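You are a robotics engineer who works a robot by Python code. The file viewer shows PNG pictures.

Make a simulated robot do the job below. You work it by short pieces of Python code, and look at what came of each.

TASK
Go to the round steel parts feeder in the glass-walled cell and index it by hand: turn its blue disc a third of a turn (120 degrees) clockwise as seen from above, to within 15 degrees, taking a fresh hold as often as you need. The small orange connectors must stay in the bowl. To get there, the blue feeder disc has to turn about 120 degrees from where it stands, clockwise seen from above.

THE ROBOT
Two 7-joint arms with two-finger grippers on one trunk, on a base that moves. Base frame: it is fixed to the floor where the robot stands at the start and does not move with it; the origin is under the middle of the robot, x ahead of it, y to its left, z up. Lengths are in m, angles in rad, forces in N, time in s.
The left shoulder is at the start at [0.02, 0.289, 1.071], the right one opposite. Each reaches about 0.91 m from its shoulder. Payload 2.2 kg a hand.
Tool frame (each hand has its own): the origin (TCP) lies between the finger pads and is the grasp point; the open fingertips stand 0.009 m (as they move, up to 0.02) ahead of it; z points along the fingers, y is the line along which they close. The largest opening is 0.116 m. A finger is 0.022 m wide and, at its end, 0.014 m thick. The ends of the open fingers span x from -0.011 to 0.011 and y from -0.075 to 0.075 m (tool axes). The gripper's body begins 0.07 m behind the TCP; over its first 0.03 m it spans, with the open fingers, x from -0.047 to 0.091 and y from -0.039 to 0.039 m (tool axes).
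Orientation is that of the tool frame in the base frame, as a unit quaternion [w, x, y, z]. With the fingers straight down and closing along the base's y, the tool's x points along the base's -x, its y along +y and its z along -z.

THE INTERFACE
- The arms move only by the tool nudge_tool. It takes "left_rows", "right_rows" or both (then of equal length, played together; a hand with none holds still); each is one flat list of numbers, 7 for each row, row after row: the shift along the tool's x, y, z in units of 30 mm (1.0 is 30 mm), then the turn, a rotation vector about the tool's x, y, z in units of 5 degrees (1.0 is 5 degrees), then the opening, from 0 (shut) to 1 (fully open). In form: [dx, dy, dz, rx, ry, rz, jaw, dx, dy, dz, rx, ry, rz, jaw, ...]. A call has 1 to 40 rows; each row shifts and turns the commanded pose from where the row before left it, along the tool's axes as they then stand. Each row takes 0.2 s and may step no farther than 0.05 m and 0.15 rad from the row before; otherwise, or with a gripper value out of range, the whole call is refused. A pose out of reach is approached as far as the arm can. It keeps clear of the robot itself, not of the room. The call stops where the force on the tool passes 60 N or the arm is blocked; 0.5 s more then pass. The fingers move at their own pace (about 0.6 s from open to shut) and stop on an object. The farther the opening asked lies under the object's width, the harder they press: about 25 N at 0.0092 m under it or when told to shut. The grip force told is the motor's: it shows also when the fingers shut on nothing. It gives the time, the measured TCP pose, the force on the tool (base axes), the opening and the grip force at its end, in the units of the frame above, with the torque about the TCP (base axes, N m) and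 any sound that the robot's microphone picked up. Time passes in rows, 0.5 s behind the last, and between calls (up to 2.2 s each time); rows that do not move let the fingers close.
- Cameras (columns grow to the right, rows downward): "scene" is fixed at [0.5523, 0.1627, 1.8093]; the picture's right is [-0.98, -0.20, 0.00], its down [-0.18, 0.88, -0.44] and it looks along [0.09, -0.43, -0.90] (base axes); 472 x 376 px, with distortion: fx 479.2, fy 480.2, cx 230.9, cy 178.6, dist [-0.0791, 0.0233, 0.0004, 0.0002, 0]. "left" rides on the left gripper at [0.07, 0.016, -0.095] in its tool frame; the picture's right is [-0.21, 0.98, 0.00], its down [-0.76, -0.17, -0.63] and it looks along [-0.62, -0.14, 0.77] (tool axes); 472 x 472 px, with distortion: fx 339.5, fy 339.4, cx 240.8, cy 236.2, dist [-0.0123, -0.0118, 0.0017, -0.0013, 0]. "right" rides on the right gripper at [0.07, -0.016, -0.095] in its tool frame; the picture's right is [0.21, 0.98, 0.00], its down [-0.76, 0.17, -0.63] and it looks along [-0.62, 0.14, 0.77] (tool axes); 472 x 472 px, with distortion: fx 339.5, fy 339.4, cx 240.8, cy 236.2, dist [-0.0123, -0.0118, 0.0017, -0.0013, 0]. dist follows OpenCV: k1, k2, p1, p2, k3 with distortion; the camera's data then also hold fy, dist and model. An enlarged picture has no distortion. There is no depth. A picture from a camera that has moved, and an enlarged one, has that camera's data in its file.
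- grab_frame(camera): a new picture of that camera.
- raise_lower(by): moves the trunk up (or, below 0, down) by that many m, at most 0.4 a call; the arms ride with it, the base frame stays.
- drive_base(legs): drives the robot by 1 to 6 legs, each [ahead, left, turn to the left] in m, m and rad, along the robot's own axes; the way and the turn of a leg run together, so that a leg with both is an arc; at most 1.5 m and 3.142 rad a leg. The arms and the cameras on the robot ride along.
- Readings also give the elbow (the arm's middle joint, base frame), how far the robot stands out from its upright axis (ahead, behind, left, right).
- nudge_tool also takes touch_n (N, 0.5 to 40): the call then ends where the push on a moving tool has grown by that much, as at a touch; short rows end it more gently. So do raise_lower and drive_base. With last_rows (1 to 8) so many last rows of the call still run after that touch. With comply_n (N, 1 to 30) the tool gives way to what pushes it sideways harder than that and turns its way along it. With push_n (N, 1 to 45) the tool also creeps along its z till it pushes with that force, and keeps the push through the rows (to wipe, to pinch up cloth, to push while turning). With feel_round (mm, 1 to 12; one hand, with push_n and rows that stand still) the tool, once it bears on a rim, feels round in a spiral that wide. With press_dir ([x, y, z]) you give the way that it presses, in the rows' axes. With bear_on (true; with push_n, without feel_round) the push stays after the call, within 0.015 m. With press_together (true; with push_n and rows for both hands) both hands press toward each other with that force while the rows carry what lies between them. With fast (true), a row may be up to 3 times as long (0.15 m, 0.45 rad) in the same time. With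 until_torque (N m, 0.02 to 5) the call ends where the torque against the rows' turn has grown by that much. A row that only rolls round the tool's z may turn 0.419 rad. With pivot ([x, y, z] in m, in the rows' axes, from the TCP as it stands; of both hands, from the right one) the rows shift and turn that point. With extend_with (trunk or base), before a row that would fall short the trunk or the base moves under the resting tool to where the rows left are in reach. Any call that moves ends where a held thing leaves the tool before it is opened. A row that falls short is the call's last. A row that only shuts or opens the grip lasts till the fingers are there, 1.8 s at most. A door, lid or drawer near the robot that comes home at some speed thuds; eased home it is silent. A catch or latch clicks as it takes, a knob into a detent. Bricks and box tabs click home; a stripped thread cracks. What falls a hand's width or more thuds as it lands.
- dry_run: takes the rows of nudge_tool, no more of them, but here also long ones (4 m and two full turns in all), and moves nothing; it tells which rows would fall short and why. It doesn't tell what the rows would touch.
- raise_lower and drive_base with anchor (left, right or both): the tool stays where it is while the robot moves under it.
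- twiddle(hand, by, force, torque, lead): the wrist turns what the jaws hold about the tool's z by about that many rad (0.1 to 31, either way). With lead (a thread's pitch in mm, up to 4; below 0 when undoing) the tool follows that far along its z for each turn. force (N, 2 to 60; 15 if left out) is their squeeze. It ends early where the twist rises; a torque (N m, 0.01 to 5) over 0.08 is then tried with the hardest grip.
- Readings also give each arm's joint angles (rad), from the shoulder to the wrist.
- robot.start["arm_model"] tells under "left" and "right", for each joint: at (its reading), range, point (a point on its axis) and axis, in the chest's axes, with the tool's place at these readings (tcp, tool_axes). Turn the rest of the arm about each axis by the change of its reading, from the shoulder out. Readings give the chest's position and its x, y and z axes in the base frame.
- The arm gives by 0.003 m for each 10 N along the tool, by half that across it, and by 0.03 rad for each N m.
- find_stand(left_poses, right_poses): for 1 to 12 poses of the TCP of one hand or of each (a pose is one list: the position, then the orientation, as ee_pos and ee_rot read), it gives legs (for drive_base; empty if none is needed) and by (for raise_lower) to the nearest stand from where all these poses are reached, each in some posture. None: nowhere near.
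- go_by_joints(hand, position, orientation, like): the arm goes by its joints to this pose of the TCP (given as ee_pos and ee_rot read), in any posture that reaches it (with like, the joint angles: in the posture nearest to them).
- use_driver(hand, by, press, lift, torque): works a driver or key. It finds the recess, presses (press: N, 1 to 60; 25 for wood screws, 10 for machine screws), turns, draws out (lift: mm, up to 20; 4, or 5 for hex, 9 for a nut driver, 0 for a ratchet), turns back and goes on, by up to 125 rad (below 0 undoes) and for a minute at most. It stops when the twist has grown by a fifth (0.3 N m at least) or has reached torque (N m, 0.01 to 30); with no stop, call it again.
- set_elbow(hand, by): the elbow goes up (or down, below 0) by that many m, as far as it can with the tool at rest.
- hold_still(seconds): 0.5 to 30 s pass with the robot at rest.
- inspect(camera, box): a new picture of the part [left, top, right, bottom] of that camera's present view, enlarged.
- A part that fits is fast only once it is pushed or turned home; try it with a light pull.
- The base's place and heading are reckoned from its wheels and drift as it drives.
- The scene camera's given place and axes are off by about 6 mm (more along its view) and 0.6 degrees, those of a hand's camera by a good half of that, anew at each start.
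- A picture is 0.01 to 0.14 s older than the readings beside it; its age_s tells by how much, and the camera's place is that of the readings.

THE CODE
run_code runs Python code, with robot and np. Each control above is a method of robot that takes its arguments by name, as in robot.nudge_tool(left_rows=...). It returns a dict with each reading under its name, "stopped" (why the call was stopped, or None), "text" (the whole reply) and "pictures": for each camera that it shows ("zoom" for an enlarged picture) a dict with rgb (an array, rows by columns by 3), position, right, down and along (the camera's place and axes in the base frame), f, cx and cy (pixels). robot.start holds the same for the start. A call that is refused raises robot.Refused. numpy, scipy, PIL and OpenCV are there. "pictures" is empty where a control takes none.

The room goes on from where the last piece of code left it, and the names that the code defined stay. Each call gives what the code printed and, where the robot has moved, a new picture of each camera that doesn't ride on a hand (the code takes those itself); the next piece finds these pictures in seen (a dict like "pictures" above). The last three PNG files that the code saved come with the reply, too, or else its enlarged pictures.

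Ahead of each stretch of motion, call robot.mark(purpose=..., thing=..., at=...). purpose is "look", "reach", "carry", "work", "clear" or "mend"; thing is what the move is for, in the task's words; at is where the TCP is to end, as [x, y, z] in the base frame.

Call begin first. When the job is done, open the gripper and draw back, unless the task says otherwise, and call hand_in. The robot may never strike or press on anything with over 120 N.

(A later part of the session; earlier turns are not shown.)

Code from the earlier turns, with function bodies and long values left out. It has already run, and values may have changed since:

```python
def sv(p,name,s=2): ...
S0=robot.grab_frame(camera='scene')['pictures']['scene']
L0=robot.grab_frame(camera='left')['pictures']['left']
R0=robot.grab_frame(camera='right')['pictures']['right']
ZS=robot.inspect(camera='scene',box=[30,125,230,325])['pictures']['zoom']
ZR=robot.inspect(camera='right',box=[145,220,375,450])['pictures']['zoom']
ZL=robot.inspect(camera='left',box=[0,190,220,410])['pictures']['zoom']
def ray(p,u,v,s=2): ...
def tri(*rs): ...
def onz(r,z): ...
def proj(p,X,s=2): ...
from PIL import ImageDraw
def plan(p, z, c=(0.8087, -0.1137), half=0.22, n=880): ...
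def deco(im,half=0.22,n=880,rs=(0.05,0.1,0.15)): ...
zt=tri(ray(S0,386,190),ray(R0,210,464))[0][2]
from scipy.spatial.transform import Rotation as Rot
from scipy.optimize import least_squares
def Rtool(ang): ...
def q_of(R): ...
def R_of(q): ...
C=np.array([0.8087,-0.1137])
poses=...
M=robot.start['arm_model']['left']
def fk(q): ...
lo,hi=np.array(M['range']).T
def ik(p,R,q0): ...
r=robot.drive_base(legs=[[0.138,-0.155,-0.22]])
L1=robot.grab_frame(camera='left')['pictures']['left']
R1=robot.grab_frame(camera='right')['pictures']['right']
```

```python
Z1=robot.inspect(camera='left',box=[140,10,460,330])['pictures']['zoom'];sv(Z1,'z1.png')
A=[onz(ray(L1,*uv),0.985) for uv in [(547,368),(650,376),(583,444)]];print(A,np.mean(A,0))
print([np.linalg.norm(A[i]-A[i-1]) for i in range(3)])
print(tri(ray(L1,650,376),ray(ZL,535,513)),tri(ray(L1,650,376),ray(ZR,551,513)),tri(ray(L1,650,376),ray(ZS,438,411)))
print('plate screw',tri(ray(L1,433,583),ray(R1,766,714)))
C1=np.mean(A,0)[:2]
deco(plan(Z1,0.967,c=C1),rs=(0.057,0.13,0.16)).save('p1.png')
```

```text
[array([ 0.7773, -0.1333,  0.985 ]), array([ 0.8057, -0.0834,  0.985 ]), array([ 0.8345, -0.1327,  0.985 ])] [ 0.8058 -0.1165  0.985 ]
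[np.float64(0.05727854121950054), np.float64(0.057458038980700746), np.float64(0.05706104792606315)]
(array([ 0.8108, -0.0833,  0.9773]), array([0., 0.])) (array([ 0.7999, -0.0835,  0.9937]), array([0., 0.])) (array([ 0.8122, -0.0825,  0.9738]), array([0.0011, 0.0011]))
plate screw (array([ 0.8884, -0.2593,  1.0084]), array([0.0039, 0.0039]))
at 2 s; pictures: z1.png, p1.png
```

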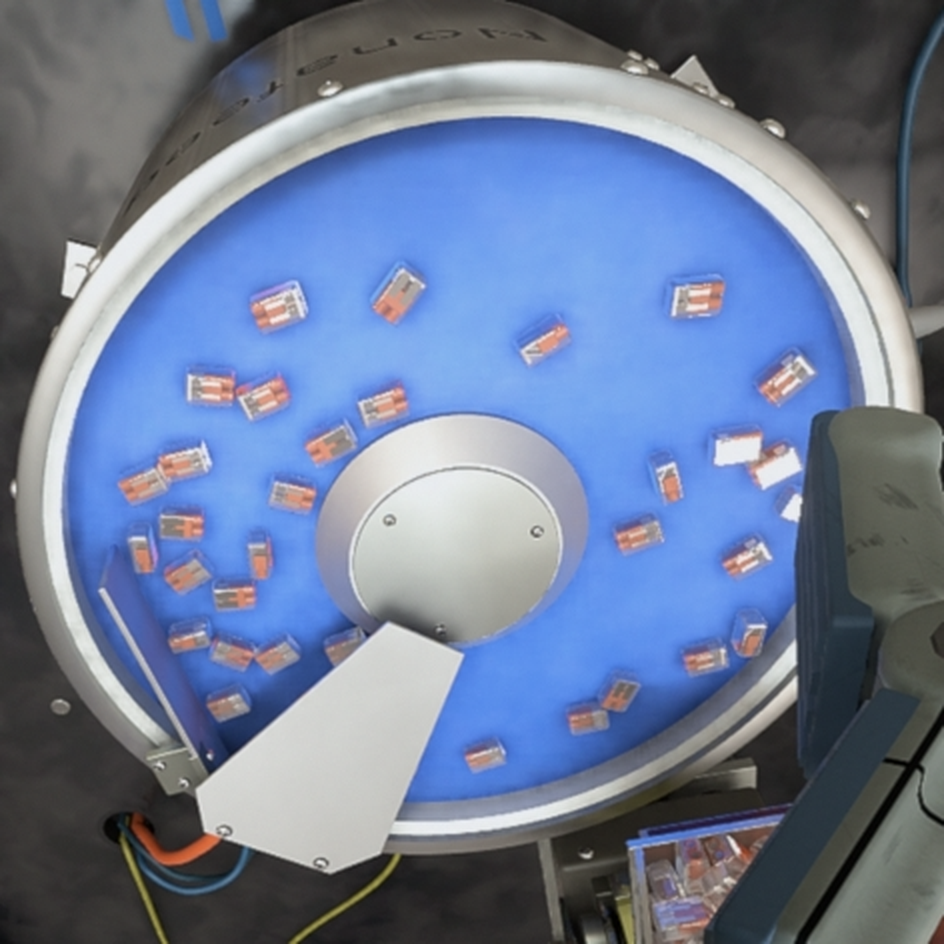

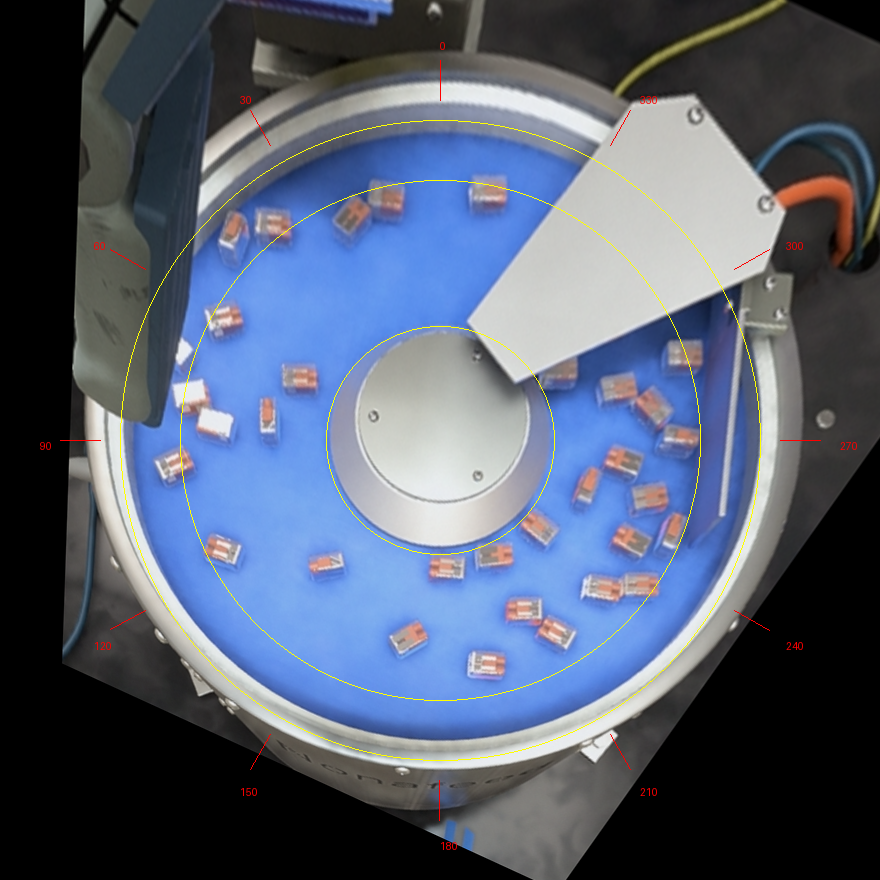

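```python
def pose(r): return np.array(r['left_ee_pos']),R_of(r['left_ee_rot'])
def rows_of(p,R,ps):
    out=[]
    for (p2,R2,j) in ps:
        out+=list(R.T@(p2-p)/0.03)+list(np.degrees(Rot.from_matrix(R.T@R2).as_rotvec())/5)+[j];p,R=p2,R2
    return [float(v) for v in out]
def line(p,R,p2,R2,n,j0,j1):
    rv=Rot.from_matrix(R.T@R2).as_rotvec();o=[]
    for i in range(1,n+1):
        t=i/n;s=0.5*t+0.5*(3*t*t-2*t**3)
        o.append((p+(p2-p)*s,R@Rot.from_rotvec(rv*s).as_matrix(),j0+(j1-j0)*min(1,t*1.4)))
    return o
def u(a): return np.array([np.cos(np.radians(a)),np.sin(np.radians(a)),0])
C=np.array([0.811,-0.116,0])
p,R=pose(r);tg=C+0.14*u(201)+[0,0,1.035]
rows=rows_of(p,R,line(p,R,tg,Rtool(201),9,1,0))
print(robot.dry_run(left_rows=rows)['text'])
robot.mark(purpose='reach',thing='blue feeder disc',at=[float(v) for v in tg])
r=robot.nudge_tool(left_rows=rows);print(r['text'])
L2=robot.grab_frame(camera='left')['pictures']['left'];sv(L2,'l2.png')
```

```text
every row is in reach
time: 4.6
left_ee_pos: [0.6785, -0.1648, 1.0362]
left_ee_rot: [-0.001, -0.181, 0.983, -0.001]
left_contact_force: [-0.2, 0.7, -0.2]
left_ft_torque: [0.02, -0.03, 0.0]
left_opening: 0.0
left_grasp_force: 20.4
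left_joint angles: [2.592, -0.202, 0.213, 1.419, 0.065, -1.14, 0.838]
left_elbow: [0.3939, -0.0165, 1.3572]
right_ee_pos: [0.4769, -0.4848, 1.2092]
right_ee_rot: [-0.001, 0.107, 0.994, 0.001]
right_contact_force: [-0.1, -0.8, -0.6]
right_ft_torque: [-0.01, -0.02, -0.04]
right_opening: 0.1143
right_grasp_force: 0.0
right_joint angles: [2.969, 0.304, 0.503, 1.63, -0.349, -1.504, 0.499]
right_elbow: [0.1435, -0.569, 1.4114]
left joints allow a turn about the tool's z of: [4.538, -0.524]
trunk travel left (down, up): [-0.214, 0.276]
robot x, y, heading: [0.1219, -0.1718, -0.213]
stands out: [0.592, 0.308, 0.355, 0.462]
chest position: [0.1262, -0.1724, 1.07]
chest axes: [[0.9772, -0.2124, -0.0033], [0.2124, 0.9772, 0.0012], [0.003, -0.0019, 1.0]]
at 5 s; pictures: scene, l2.png
```

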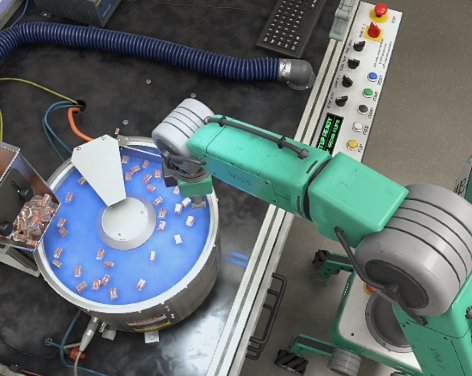

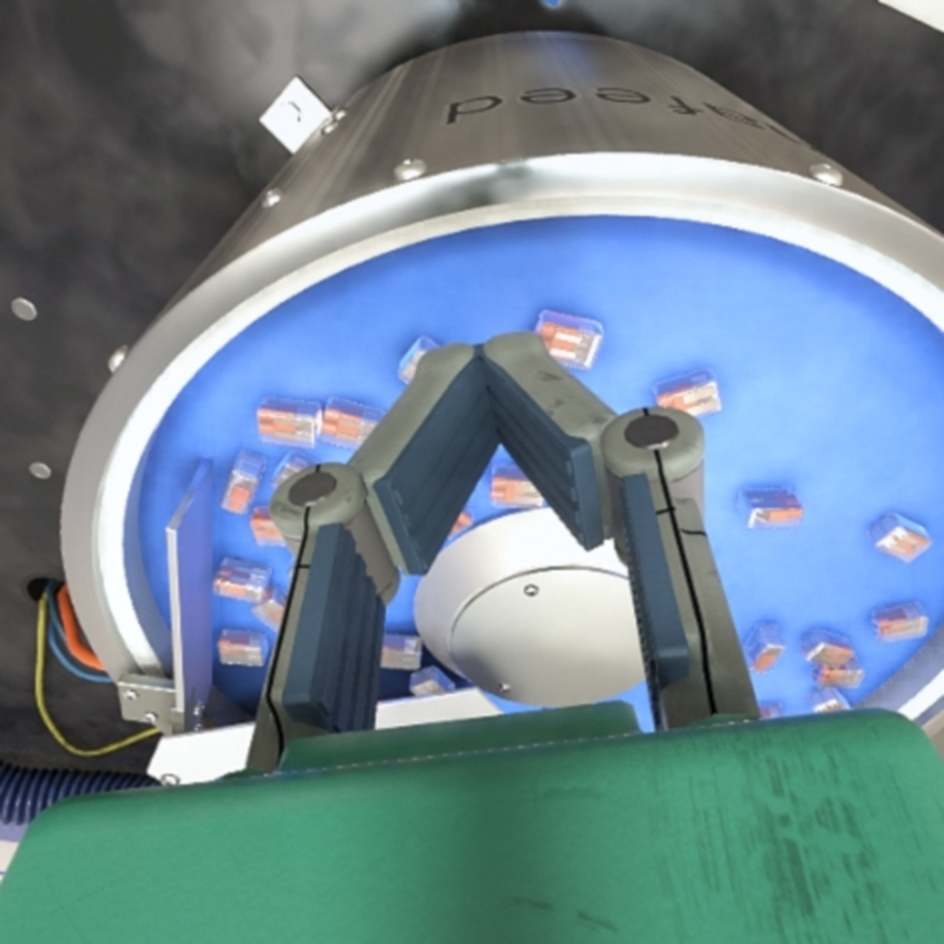

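```python
obs={
 'A':[('ZS',524,325),('ZR',442,454),('Z1',389,520),('L2',531,590)],
 'B':[('ZS',438,411),('ZR',551,513),('ZL',535,513),('Z1',537,531)],
 'C':[('ZS',411,305),('ZR',408,540),('ZL',445,580),('Z1',440,629),('L2',504,687)],
 'P1':[('ZS',378,48),('ZR',69,619),('ZL',193,744),('Z1',224,831),('L2',170,779)],
 'P2':[('ZS',284,89),('ZR',139,677),('Z1',320,862)],
 'b1':[('ZR',377,189),('Z1',330,89),('L2',410,170)],
 'b2':[('ZR',662,206),('Z1',634,66),('L2',826,175)],
 'c1':[('ZS',562,489),('ZR',660,389),('ZL',527,347),('Z1',544,340),('L2',772,507)],
 'c2':[('ZS',518,593),('ZR',783,417),('ZL',685,338),('Z1',698,297),('L2',901,537)],
 'c3':[('ZS',701,356),('ZR',484,266),('Z1',279,305),('L2',569,339)],
 'w1':[('ZS',633,48),('Z1',60,707),('L2',24,308),('R0',210,464),('R1',544,456)],
 'w2':[('S0',251,244),('L1',319,497),('L2',40,470),('R0',194,549),('R1',518,548)],
}
cams={'ZS':(ZS,0,0),'S0':(S0,0,0),'ZR':(ZR,1,1),'R0':(R0,1,1),'R1':(R1,1,2),'ZL':(ZL,2,1),'Z1':(Z1,2,2),'L1':(L1,2,2),'L2':(L2,2,0)}
def corr(p,e,b=np.zeros(3)):
    Rc=np.column_stack([p['right'],p['down'],p['along']]);Rb=Rot.from_euler('z',b[2]).as_matrix()
    R2=Rb@Rc@Rot.from_rotvec(e[3:]).as_matrix();q=dict(p);q['position']=Rb@(p['position']+Rc@e[:3])+[b[0],b[1],0]
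    q['right'],q['down'],q['along']=R2.T;return q
names=list(obs)
X0=np.array([tri(*[ray(cams[c][0],a,b) for c,a,b in obs[n]])[0] for n in names])
def unpack(x):
    E=x[:18].reshape(3,6);B=np.vstack([np.zeros(3),x[18:24].reshape(2,3)]);return E,B,x[24:].reshape(-1,3)
def res(x):
    E,B,X=unpack(x);cc={k:corr(v[0],E[v[1]],B[v[2]]) for k,v in cams.items()};o=[]
    for n,P in zip(names,X):
        for c,a,b in obs[n]: o+=list((proj(cc[c],P)-[a,b])/(2 if n[0] in 'cb' else 1))
    o+=list(E[0]/[.005,.005,.008,.008,.008,.008])+list(E[1]/[.003,.003,.003,.005,.005,.005])+list(E[2]/[.003,.003,.003,.005,.005,.005])+list(B[1]/[.005,.005,.01])+list(B[2]/[.002,.002,.003])
    return np.array(o)
s=least_squares(res,np.r_[np.zeros(24),X0.ravel()]);E,B,X=unpack(s.x);print(np.sqrt(np.mean(s.fun**2)),E,B,sep='\n')
for n,P in zip(names,X):print(n,P)
C=X[:3].mean(0);print('C',C)
L2c=corr(L2,E[2]);Z1c=corr(Z1,E[2],B[2]);ZSc=corr(ZS,E[0]);ZRc=corr(ZR,E[1],B[1])
zd=X[7:10,2].mean()-0.0045
deco(plan(L2c,zd+0.0045,c=C),rs=(0.057,0.13,0.16)).save('p1.png');deco(plan(Z1c,zd,c=C),rs=(0.057,0.13,0.16)).save('p2.png')
Z2=robot.inspect(camera='left',box=[120,70,370,320])['pictures']['zoom'];sv(Z2,'z2.png')
```

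```text
15.694989671758723
[[ 0.079   0.0683  0.0837  0.1119 -0.1106  0.031 ]
 [-0.0002  0.005   0.0076 -0.0242 -0.1022 -0.0305]
 [-0.0047  0.028  -0.0077  0.0211 -0.0768 -0.0617]]
[[ 0.      0.      0.    ]
 [-0.0166  0.0176  0.0098]
 [ 0.0133  0.0001  0.0084]]
A [ 0.7806 -0.1562  1.0091]
B [ 0.81   -0.109   1.0008]
C [ 0.8366 -0.1559  1.0084]
P1 [ 0.8884 -0.2771  1.0395]
P2 [ 0.9278 -0.2495  1.0366]
b1 [ 0.6723 -0.1864  0.9555]
b2 [ 0.6863 -0.0659  0.9143]
c1 [ 0.7455 -0.0868  0.9867]
c2 [ 0.7548 -0.0359  0.9781]
c3 [ 0.7018 -0.1625  0.9883]
w1 [ 0.9091 -0.5074  0.7433]
w2 [ 0.9927 -0.5079  0.7779]
C [ 0.8091 -0.1404  1.0061]
at 5 s; pictures: p1.png, p2.png, z2.png
```

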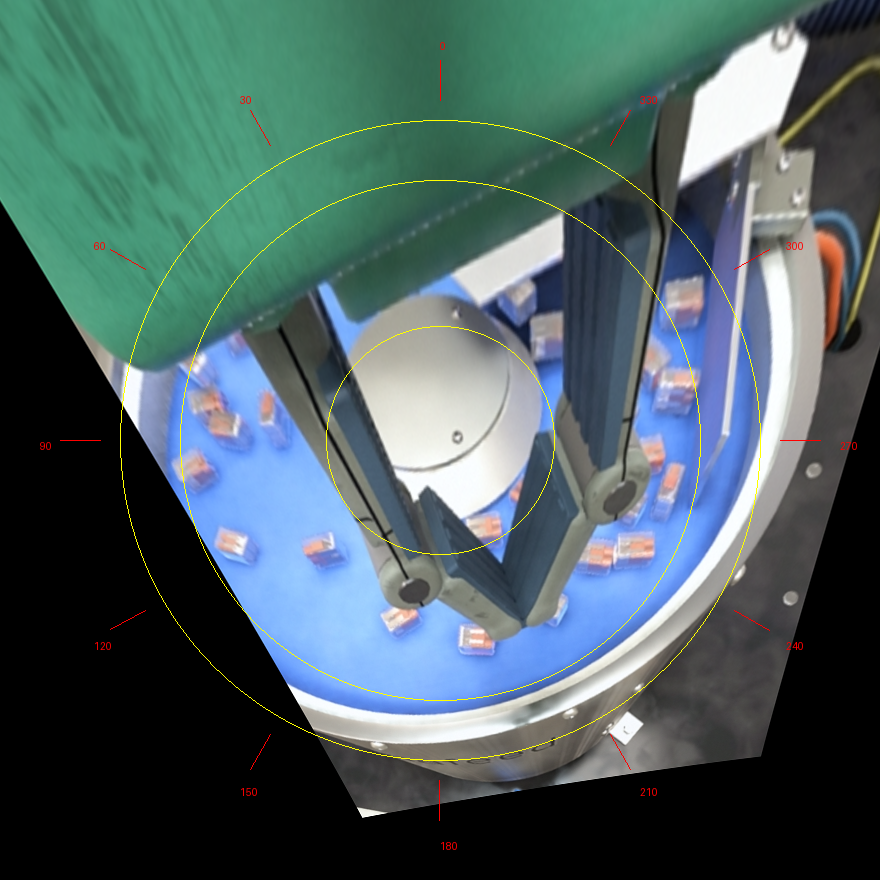

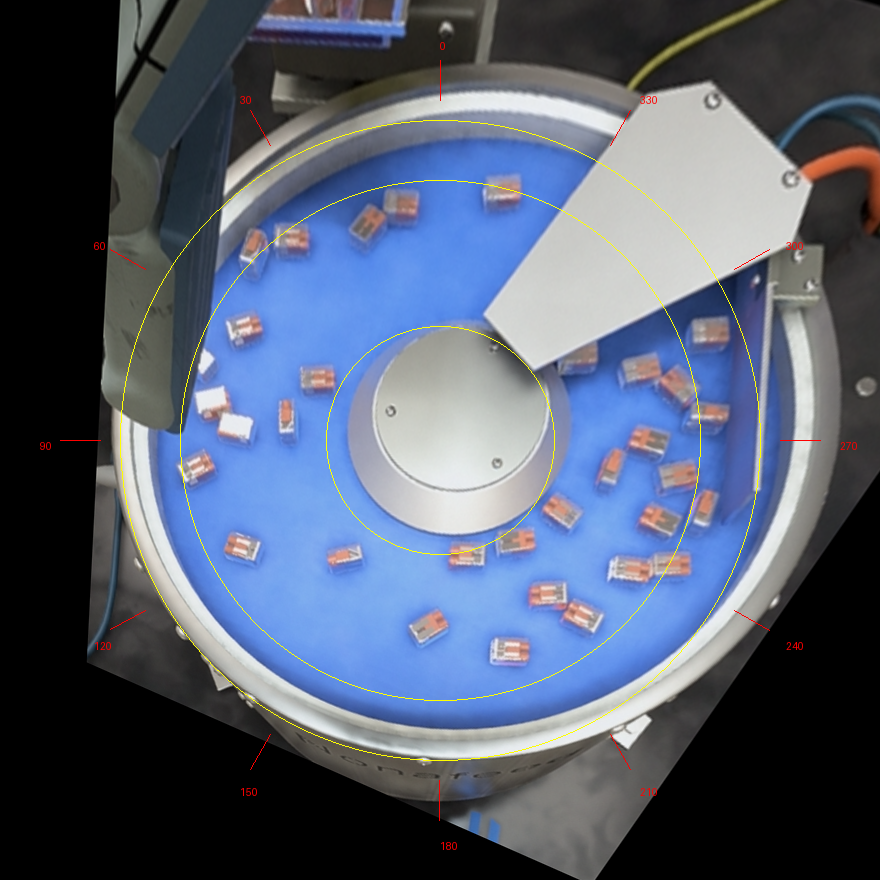

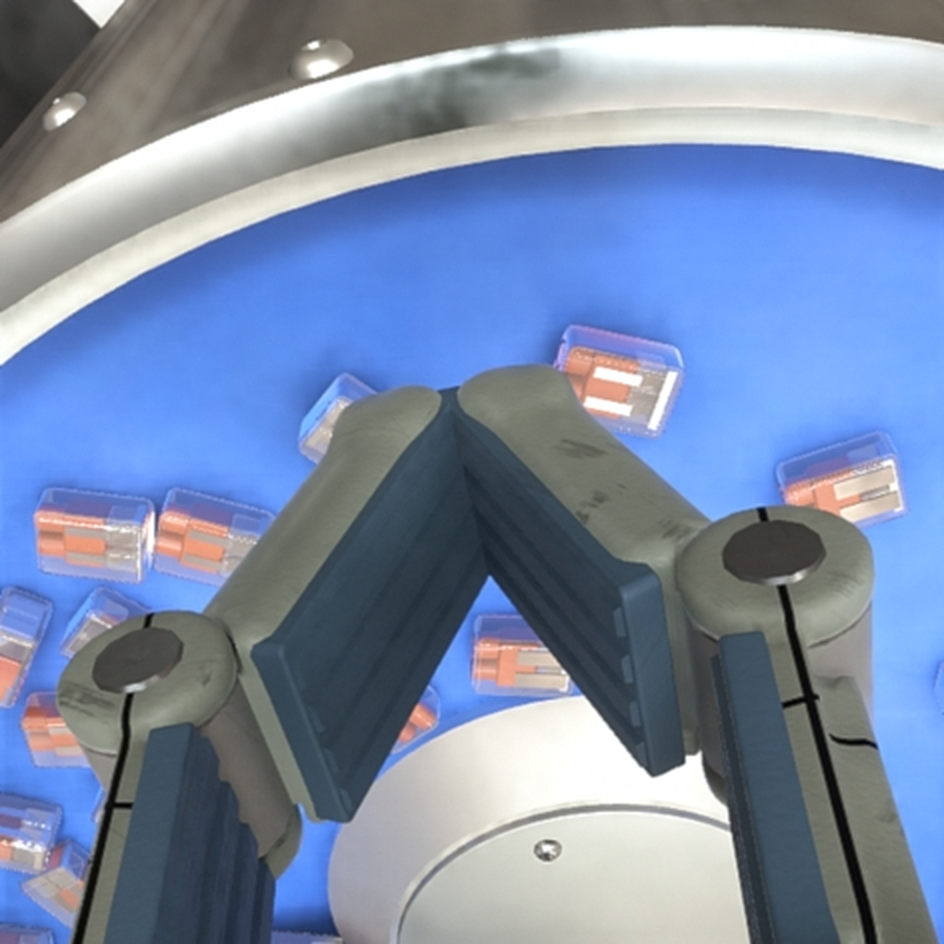

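```python
for n in obs: print(n,*tri(*[ray(cams[c][0],a,b) for c,a,b in obs[n]]))
s=least_squares(res,np.r_[np.zeros(24),X0.ravel()],loss='cauchy',f_scale=2,max_nfev=300);E,B,X=unpack(s.x);print(E,B,sep='\n')
cc={k:corr(v[0],E[v[1]],B[v[2]]) for k,v in cams.items()}
for n,P in zip(names,X):print(n,P,[(c,round(float(np.linalg.norm(proj(cc[c],P)-[a,b])),1)) for c,a,b in obs[n]])
```

```text
A [ 0.7795 -0.1326  0.9829] [0.0015 0.0039 0.001  0.0035]
B [ 0.8078 -0.0805  0.9837] [0.0018 0.0038 0.0029 0.0031]
C [ 0.8388 -0.132   0.9813] [0.0013 0.006  0.0019 0.0017 0.0031]
P1 [ 0.8934 -0.2617  1.0012] [0.001  0.0065 0.0021 0.0019 0.0033]
P2 [ 0.9317 -0.2281  1.0055] [0.0025 0.0047 0.0045]
b1 [ 0.6481 -0.1555  0.9784] [0.0297 0.0588 0.0293]
b2 [ 0.6733 -0.0446  0.9259] [0.0264 0.0409 0.031 ]
c1 [ 0.7419 -0.0575  0.968 ] [0.0006 0.0047 0.0021 0.0022 0.0027]
c2 [ 0.75   -0.0046  0.9663] [0.0012 0.0057 0.0014 0.0028 0.0034]
c3 [ 0.6916 -0.1385  0.969 ] [0.0011 0.0015 0.0007 0.0019]
w1 [ 0.8439 -0.4196  0.7707] [0.0215 0.0863 0.0238 0.0228 0.0203]
w2 [ 0.9544 -0.4449  0.7602] [0.0009 0.0017 0.0033 0.0039 0.0033]
[[ 0.0004 -0.0002  0.0067 -0.002  -0.001   0.0064]
 [ 0.0004 -0.0009  0.0128  0.0045 -0.0003  0.0002]
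 [-0.0004  0.0015 -0.004   0.0037  0.0036  0.0007]]
[[ 0.      0.      0.    ]
 [ 0.0009 -0.0002  0.0006]
 [-0.0002  0.0002 -0.0003]]
A [ 0.7806 -0.1323  0.9792] [('ZS', 0.3), ('ZR', 0.2), ('Z1', 0.2), ('L2', 0.4)]
B [ 0.8095 -0.081   0.9793] [('ZS', 0.8), ('ZR', 0.6), ('ZL', 0.4), ('Z1', 0.7)]
C [ 0.8395 -0.1318  0.979 ] [('ZS', 0.4), ('ZR', 1.2), ('ZL', 0.6), ('Z1', 1.0), ('L2', 0.1)]
P1 [ 0.8925 -0.2611  1.    ] [('ZS', 0.5), ('ZR', 0.5), ('ZL', 0.4), ('Z1', 1.1), ('L2', 0.5)]
P2 [ 0.933  -0.2285  0.9998] [('ZS', 0.5), ('ZR', 0.5), ('Z1', 1.0)]
b1 [ 0.6496 -0.1851  0.9795] [('ZR', 0.5), ('Z1', 292.4), ('L2', 0.2)]
b2 [ 0.6362 -0.0954  0.981 ] [('ZR', 0.7), ('Z1', 304.9), ('L2', 0.4)]
c1 [ 0.7422 -0.0569  0.9661] [('ZS', 1.5), ('ZR', 1.2), ('ZL', 1.2), ('Z1', 1.3), ('L2', 1.2)]
c2 [ 0.7504 -0.0039  0.9647] [('ZS', 1.8), ('ZR', 1.7), ('ZL', 0.6), ('Z1', 1.7), ('L2', 0.6)]
c3 [ 0.6923 -0.1382  0.9644] [('ZS', 0.1), ('ZR', 0.2), ('Z1', 0.4), ('L2', 0.5)]
w1 [ 0.8247 -0.423   0.755 ] [('ZS', 0.2), ('Z1', 165.5), ('L2', 0.2), ('R0', 0.5), ('R1', 0.8)]
w2 [ 0.9541 -0.4446  0.756 ] [('S0', 0.3), ('L1', 0.2), ('L2', 0.5), ('R0', 1.2), ('R1', 0.4)]
at 5 s; pictures: none, as the robot has not moved
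```

```python
for n in ('b1','b2','w1'): obs[n]=[o for o in obs[n] if o[0]!='Z1']
obs['b2'].append(('Z1',330,89));obs['w2'].append(('Z1',60,707))
s=least_squares(res,s.x);E,B,X=unpack(s.x);print(np.sqrt(np.mean(s.fun**2)),E,B,sep='\n')
C=X[:3].mean(0);zd=X[7:10,2].mean()-0.0045;print(C,zd)
L2c=corr(L2,E[2]);Z2c=corr(Z2,E[2]);Z1c=corr(Z1,E[2],B[2]);ZSc=corr(ZS,E[0]);ZRc=corr(ZR,E[1],B[1])
# inner top edge of the white ring (near side), several views
pts=[(Z1c,(500,118)),(Z1c,(300,166)),(Z1c,(150,283)),(Z1c,(700,165)),(Z1c,(800,262)),(Z1c,(66,490)),(Z1c,(500,817)),(Z1c,(700,731)),(Z2c,(700,144)),(Z2c,(400,179)),(Z2c,(100,300)),(L2c,(800,250)),(L2c,(200,350))]
f=lambda x:[np.linalg.norm(onz(ray(p,*uv),x[0])[:2]-C[:2])-x[1] for p,uv in pts]
s2=least_squares(f,[0.985,0.155]);print('ring z,r',s2.x,s2.fun)
p,R=pose(r)
def ontool(uv,x):
    o,d=ray(Z2c,*uv);o=R.T@(o-p);d=R.T@d;return o+d*(x-o[0])/d[0]
for uv in [(452,390),(530,366),(565,380),(400,388),(345,410),(773,551),(137,660),(872,565),(58,690)]:print(uv,ontool(uv,0.011))
def foot(im,P,a):
    d=ImageDraw.Draw(im);R=Rtool(a)
    for hx,hy in((.011,.014),(.012,.042)):
        q=[P+R@[sx*hx,sy*hy,0]-C for sx,sy in((1,1),(1,-1),(-1,-1),(-1,1))]
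        d.polygon([(440-v[1]*2000,440-v[0]*2000) for v in q],outline='red')
    return im
foot(deco(plan(Z1c,zd+0.0045,c=C),rs=(0.055,s2.x[1])),C+0.138*u(201),201).save('p1.png');foot(deco(plan(ZSc,zd+0.0045,c=C),rs=(0.055,s2.x[1])),C+0.138*u(201),201).save('p2.png')
```

```text
0.5400093884441719
[[ 0.0017 -0.0014  0.0052 -0.0014 -0.0002  0.0087]
 [ 0.0004 -0.0007  0.0082  0.005  -0.0007  0.0011]
 [-0.001   0.0022 -0.0076  0.0038  0.0019  0.0023]]
[[ 0.      0.      0.    ]
 [ 0.0018 -0.0004  0.0003]
 [ 0.     -0.0003 -0.0009]]
[ 0.808  -0.1164  0.9826] 0.9639073944875481
ring z,r [0.9789 0.157 ] [-0.0002 -0.0003 -0.0006 -0.0004 -0.0029 -0.0016  0.0012 -0.0002  0.0005  0.0006  0.0004 -0.0004  0.0038]
(452, 390) [0.011  0.0011 0.0157]
(530, 366) [0.011  0.0094 0.0175]
(565, 380) [0.011  0.0128 0.0131]
(400, 388) [ 0.011  -0.0045  0.0184]
(345, 410) [ 0.011  -0.0104  0.016 ]
(773, 551) [ 0.011   0.027  -0.0208]
(137, 660) [ 0.011  -0.0263 -0.0204]
(872, 565) [ 0.011   0.0336 -0.0247]
(58, 690) [ 0.011  -0.0329 -0.0226]
at 5 s; pictures: p1.png, p2.png
```

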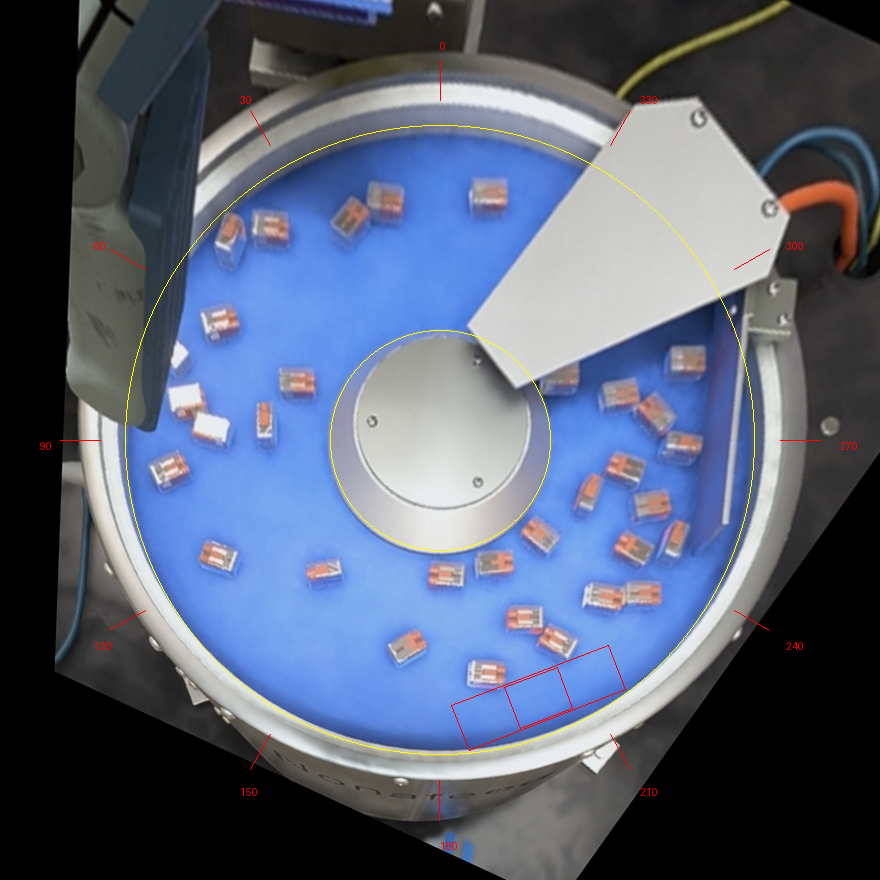

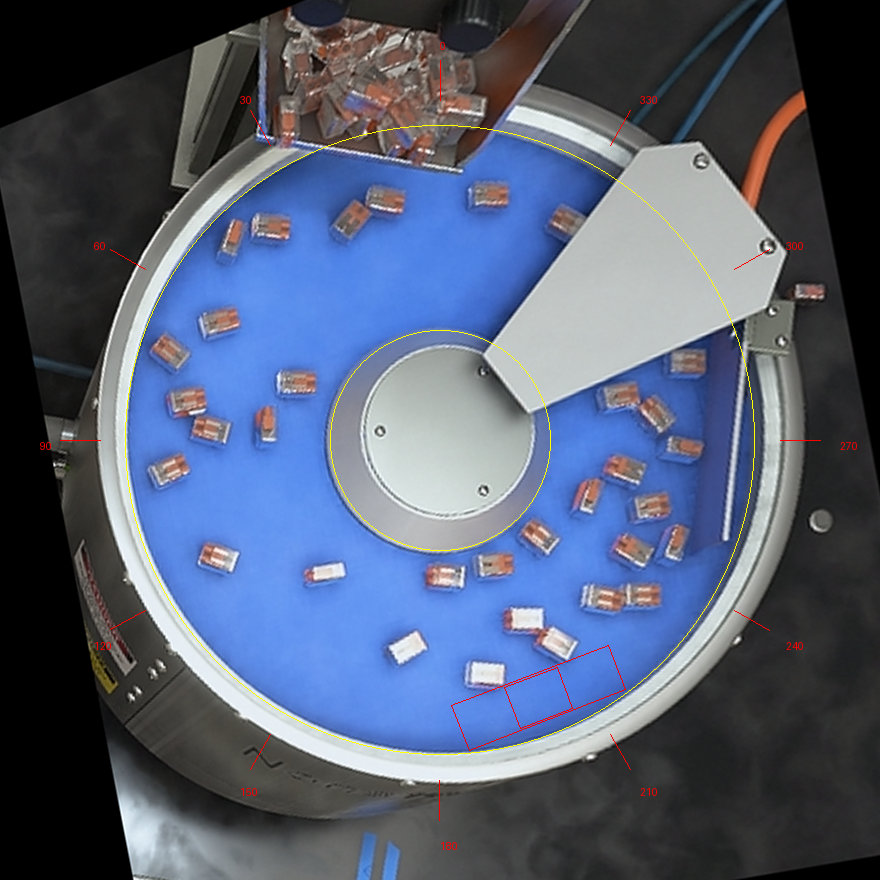

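```python
Cx=np.array([C[0],C[1],0.])
p,R=pose(r);tg=Cx+0.139*u(201)+[0,0,0.974]
ps=[(np.r_[tg[:2],z],Rtool(201),0) for z in (1.024,1.012,1.002,0.996,0.992,0.988,0.985,0.982,0.979,0.976,0.973)]
robot.mark(purpose='reach',thing='blue feeder disc',at=[float(tg[0]),float(tg[1]),0.982])
r=robot.nudge_tool(left_rows=rows_of(p,R,ps),touch_n=4);print(r['text'])
L3=robot.grab_frame(camera='left')['pictures']['left'];sv(L3,'l3.png')
ZS3=robot.inspect(camera='scene',box=[30,125,230,325])['pictures']['zoom'];sv(ZS3,'zs3.png')
```

```text
time: 7.9
left_ee_pos: [0.6792, -0.1678, 0.982]
left_ee_rot: [0.0, -0.181, 0.983, -0.001]
left_contact_force: [0.6, 0.2, 2.0]
left_ft_torque: [0.02, -0.01, -0.01]
left_opening: 0.0
left_grasp_force: 19.0
left_joint angles: [2.531, -0.22, 0.206, 1.484, 0.07, -1.011, 0.838]
left_elbow: [0.4082, -0.0254, 1.3419]
right_ee_pos: [0.4771, -0.4847, 1.209]
right_ee_rot: [-0.001, 0.107, 0.994, 0.001]
right_contact_force: [0.2, 0.2, 0.4]
right_ft_torque: [-0.01, 0.01, -0.04]
right_opening: 0.1143
right_grasp_force: 0.0
right_joint angles: [2.967, 0.304, 0.503, 1.63, -0.349, -1.504, 0.499]
right_elbow: [0.1462, -0.5685, 1.4091]
left joints allow a turn about the tool's z of: [4.538, -0.349]
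trunk travel left (down, up): [-0.213, 0.277]
robot x, y, heading: [0.1219, -0.1718, -0.213]
stands out: [0.595, 0.308, 0.356, 0.461]
chest position: [0.1261, -0.1723, 1.07]
chest axes: [[0.9772, -0.2124, -0.0034], [0.2124, 0.9772, 0.0012], [0.003, -0.0019, 1.0]]
stopped in row 10 (left hand): the force on the tool changed by as much as was asked; the commanded pose now lies on the row's line, as far along as the tool got
at 8 s; pictures: scene, l3.png, zs3.png
```

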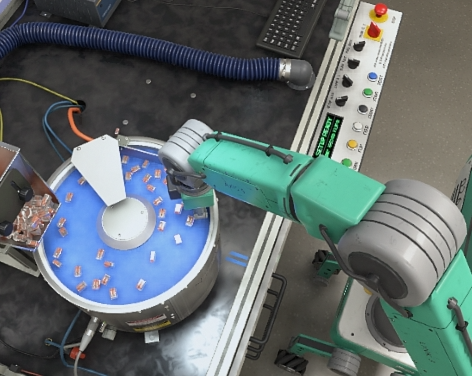

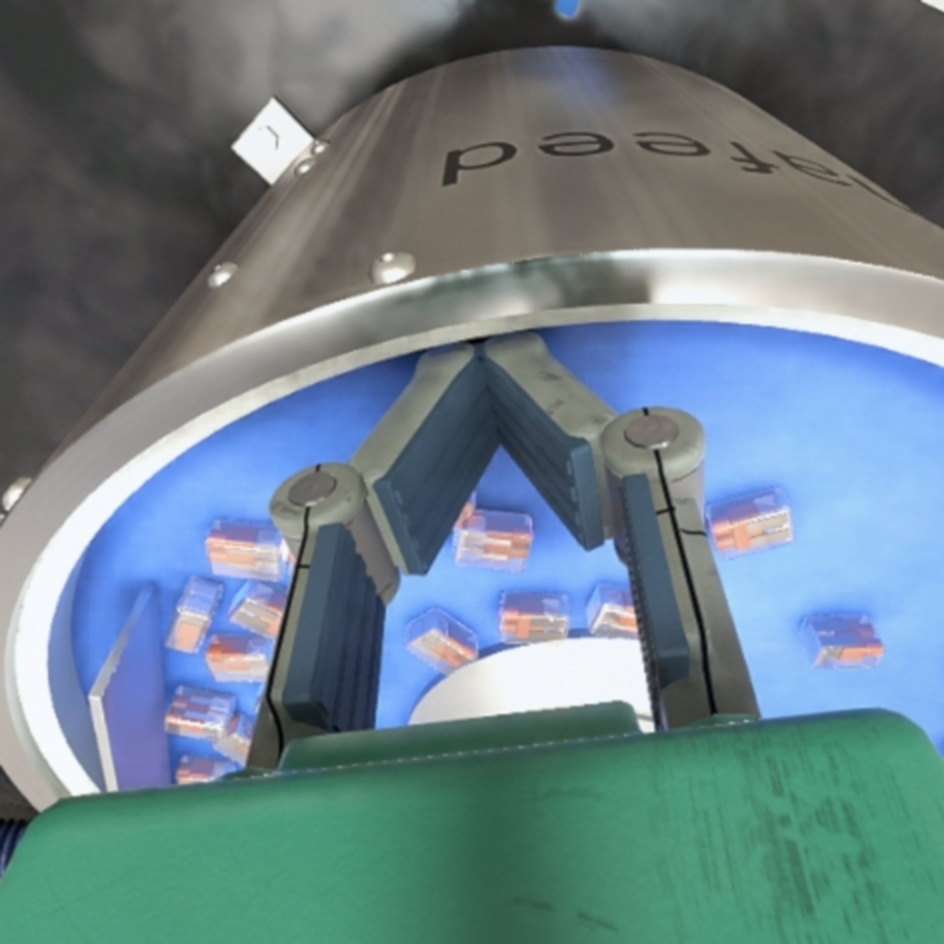

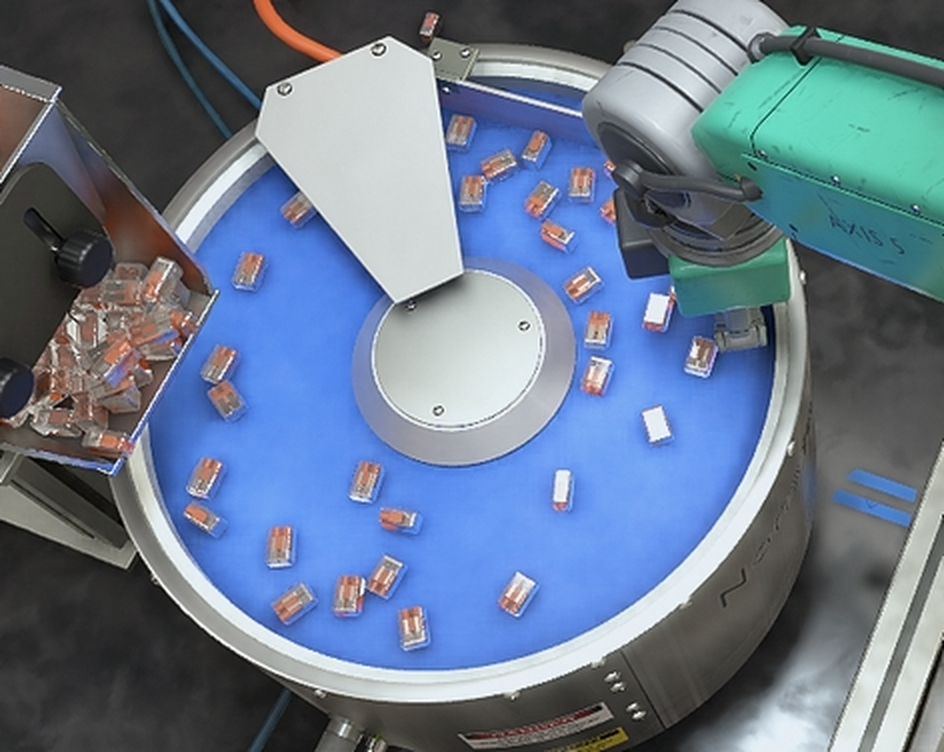

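```python
def arc_rows(p,R,steps):
    ps=[]
    for a in np.cumsum(steps):
        Rz=Rot.from_euler('z',-a,degrees=True).as_matrix();ps.append((Cx+Rz@(p-Cx),Rz@R,0))
    return rows_of(p,R,ps),ps[-1][0]
p,R=pose(r);R=Rtool(np.degrees(np.arctan2(R[1,0],R[0,0])));P0,RR0=p,R
print(robot.dry_run(left_rows=arc_rows(p,R,[5]*26)[0])['text'])
rows,e=arc_rows(p,R,[1,2,3,4,4,4,4,4,4,4,3,2,1])
robot.mark(purpose='work',thing='blue feeder disc',at=[float(v) for v in e])
r=robot.nudge_tool(left_rows=rows,push_n=12);print(r['text'])
L4=robot.grab_frame(camera='left')['pictures']['left'];sv(L4,'l4.png')
ZS4=robot.inspect(camera='scene',box=[30,125,230,325])['pictures']['zoom']
deco(plan(corr(ZS4,E[0]),zd+0.0045,c=C),rs=(0.055,0.157)).save('p1.png')
p,_=pose(r);print(np.linalg.norm((p-Cx)[:2]),np.degrees(np.arctan2(*(p-Cx)[1::-1])),e)
```

```text
every row is in reach
time: 11.0
left_ee_pos: [0.6772, -0.0753, 0.9815]
left_ee_rot: [0.004, 0.163, 0.987, 0.001]
left_contact_force: [1.1, -1.1, 13.0]
left_ft_torque: [0.0, -0.03, -0.09]
left_opening: 0.0
left_grasp_force: 18.7
left_joint angles: [2.583, 0.045, 0.255, 1.672, -0.22, -0.935, 0.209]
left_elbow: [0.4195, 0.0712, 1.3617]
right_ee_pos: [0.4762, -0.486, 1.2092]
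right_ee_rot: [-0.001, 0.107, 0.994, 0.001]
right_contact_force: [0.2, 0.0, 0.5]
right_ft_torque: [0.03, 0.02, 0.0]
right_opening: 0.1143
right_grasp_force: 0.0
right_joint angles: [2.965, 0.304, 0.503, 1.628, -0.351, -1.504, 0.497]
right_elbow: [0.1473, -0.5701, 1.4128]
left joints allow a turn about the tool's z of: [3.84, -1.745]
trunk travel left (down, up): [-0.213, 0.277]
robot x, y, heading: [0.1219, -0.1718, -0.213]
stands out: [0.573, 0.308, 0.355, 0.462]
chest position: [0.1243, -0.1723, 1.0683]
chest axes: [[0.9772, -0.2124, -0.0022], [0.2124, 0.9772, 0.0015], [0.0018, -0.0019, 1.0]]
0.13707205362360506 162.53081041052357 [ 0.6763 -0.073   0.982 ]
at 11 s; pictures: scene, l4.png, p1.png
```

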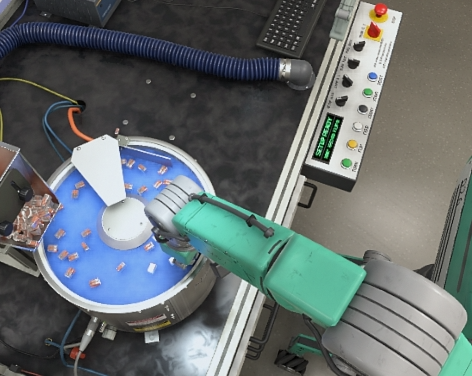

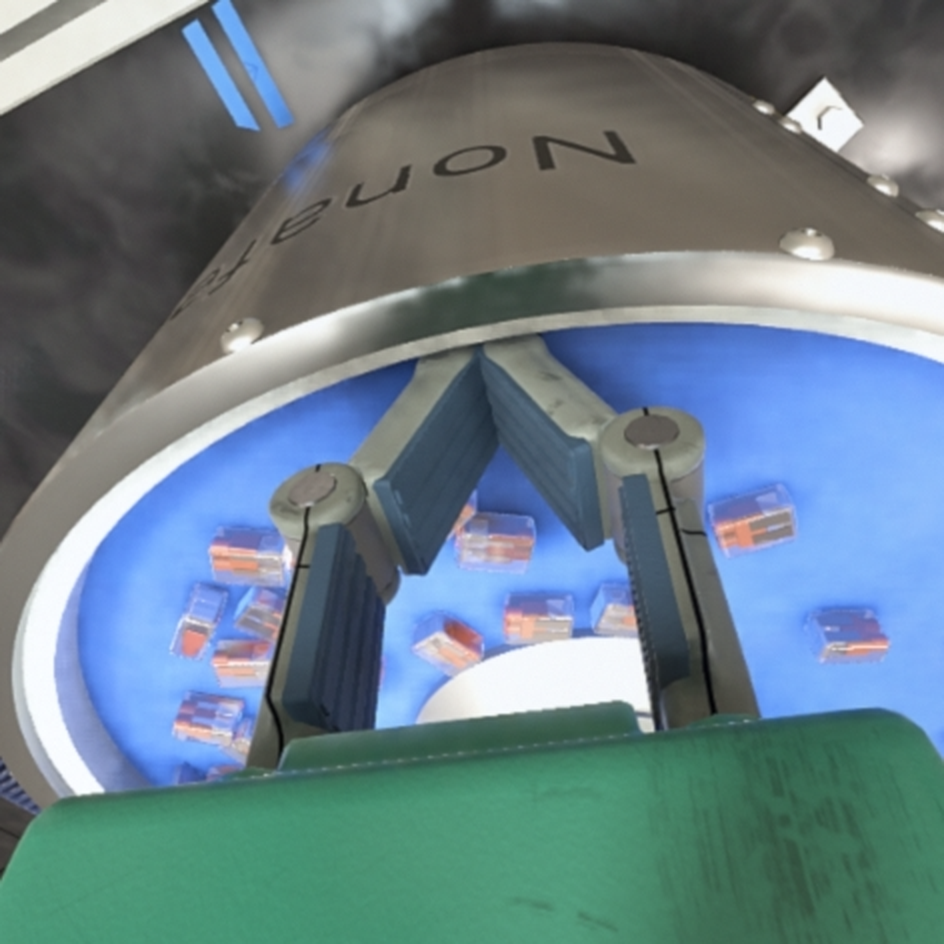

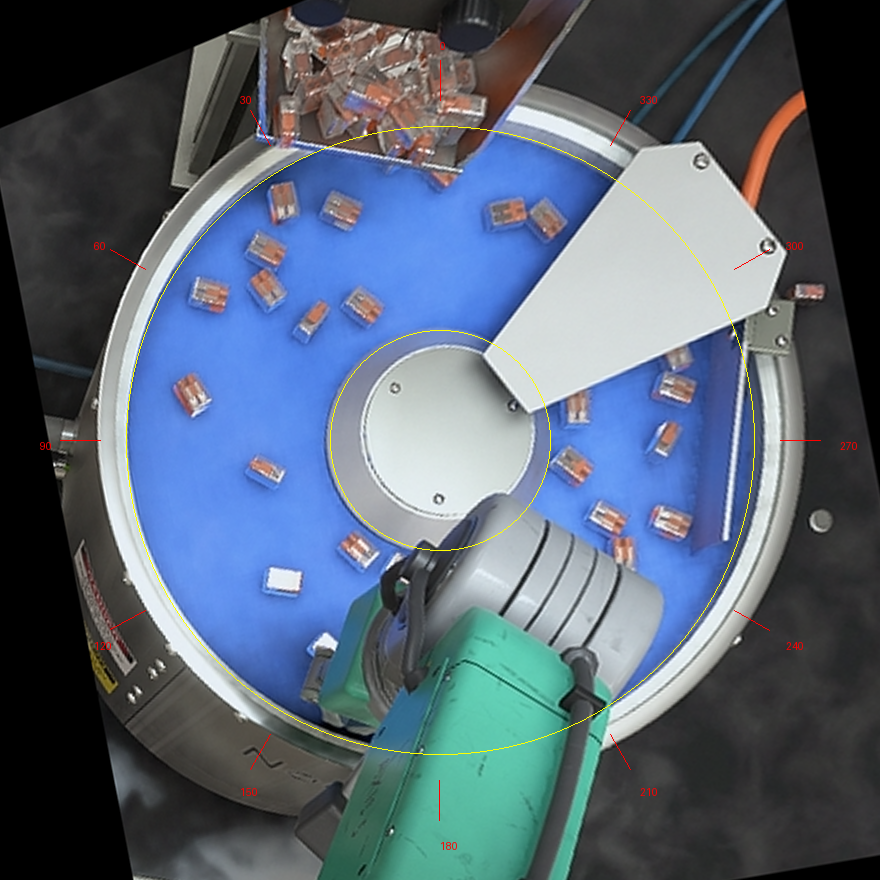

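```python
def ringpts(P):
    im=P['rgb'].astype(float);b=im[...,2]-im[...,0];o=[]
    for x in list(range(60,170,6))+list(range(300,470,6)):
        col=b[140:300,x];i=np.argmax(col>60)
        if i>0: o.append((x,140+i-1+(60-col[i-1])/(col[i]-col[i-1])))
    return o
for P in (L3,L4):
    Pc=corr(P,E[2]);W=np.array([onz(ray(Pc,a,b,1),0.98)[:2] for a,b in ringpts(P)])
    s3=least_squares(lambda x:np.linalg.norm(W-x[:2],axis=1)-x[2],[*C[:2],0.157],loss='soft_l1',f_scale=0.0005);print(s3.x,np.std(s3.fun))
cc={k:corr(v[0],E[v[1]],B[v[2]]) for k,v in cams.items()}
print('hopper',tri(ray(cc['ZS'],218,291),ray(cc['ZR'],493,846)),tri(ray(cc['ZS'],128,458),ray(cc['ZR'],697,880)))
```

```text
[ 0.8064 -0.118   0.1568] 9.101575575175392e-05
[ 0.8051 -0.1143  0.1554] 0.00010070457271788976
hopper (array([ 0.8915, -0.0899,  1.075 ]), array([0.0009, 0.0009])) (array([ 0.9   , -0.0067,  1.0781]), array([0.0026, 0.0026]))
at 11 s; pictures: none, as the robot has not moved
```

```python
steps=[1,2,3.5]+[69/16]*16+[3.5,2,1];print(sum(steps))
rows,_=arc_rows(P0,RR0,steps);_,e=arc_rows(P0,RR0,[122])
robot.mark(purpose='work',thing='blue feeder disc',at=[float(v) for v in e])
r=robot.nudge_tool(left_rows=rows,push_n=12);print(r['text'])
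L5=robot.grab_frame(camera='left')['pictures']['left'];sv(L5,'l5.png')
ZS5=robot.inspect(camera='scene',box=[30,125,230,325])['pictures']['zoom']
deco(plan(corr(ZS5,E[0]),zd+0.0045,c=C),rs=(0.055,0.157)).save('p1.png')
p,_=pose(r);print(np.linalg.norm((p-Cx)[:2]),np.degrees(np.arctan2(*(p-Cx)[1::-1])),e)
```

```text
82.0
time: 15.8
left_ee_pos: [0.8318, 0.0224, 0.9823]
left_ee_rot: [0.001, 0.771, 0.636, 0.0]
left_contact_force: [-0.3, 1.0, 10.8]
left_ft_torque: [0.07, 0.0, -0.04]
left_opening: 0.0
left_grasp_force: 18.4
left_joint angles: [2.189, 0.332, 0.49, 1.018, -0.604, -1.316, -1.33]
left_elbow: [0.5198, 0.1435, 1.2489]
right_ee_pos: [0.4774, -0.4852, 1.2086]
right_ee_rot: [-0.001, 0.107, 0.994, 0.001]
right_contact_force: [-0.2, 0.4, 0.4]
right_ft_torque: [-0.03, -0.04, 0.01]
right_opening: 0.1143
right_grasp_force: 0.1
right_joint angles: [2.967, 0.304, 0.503, 1.63, -0.351, -1.504, 0.497]
right_elbow: [0.1473, -0.5701, 1.4128]
left joints allow a turn about the tool's z of: [1.745, -4.887]
trunk travel left (down, up): [-0.213, 0.277]
robot x, y, heading: [0.1219, -0.1718, -0.213]
stands out: [0.698, 0.308, 0.468, 0.46]
chest position: [0.1257, -0.1713, 1.0699]
chest axes: [[0.9772, -0.2124, -0.0026], [0.2124, 0.9772, 0.0002], [0.0025, -0.0007, 1.0]]
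0.1408815155120569 80.2534257447889 [0.8326 0.02   0.982 ]
at 16 s; pictures: scene, l5.png, p1.png
```

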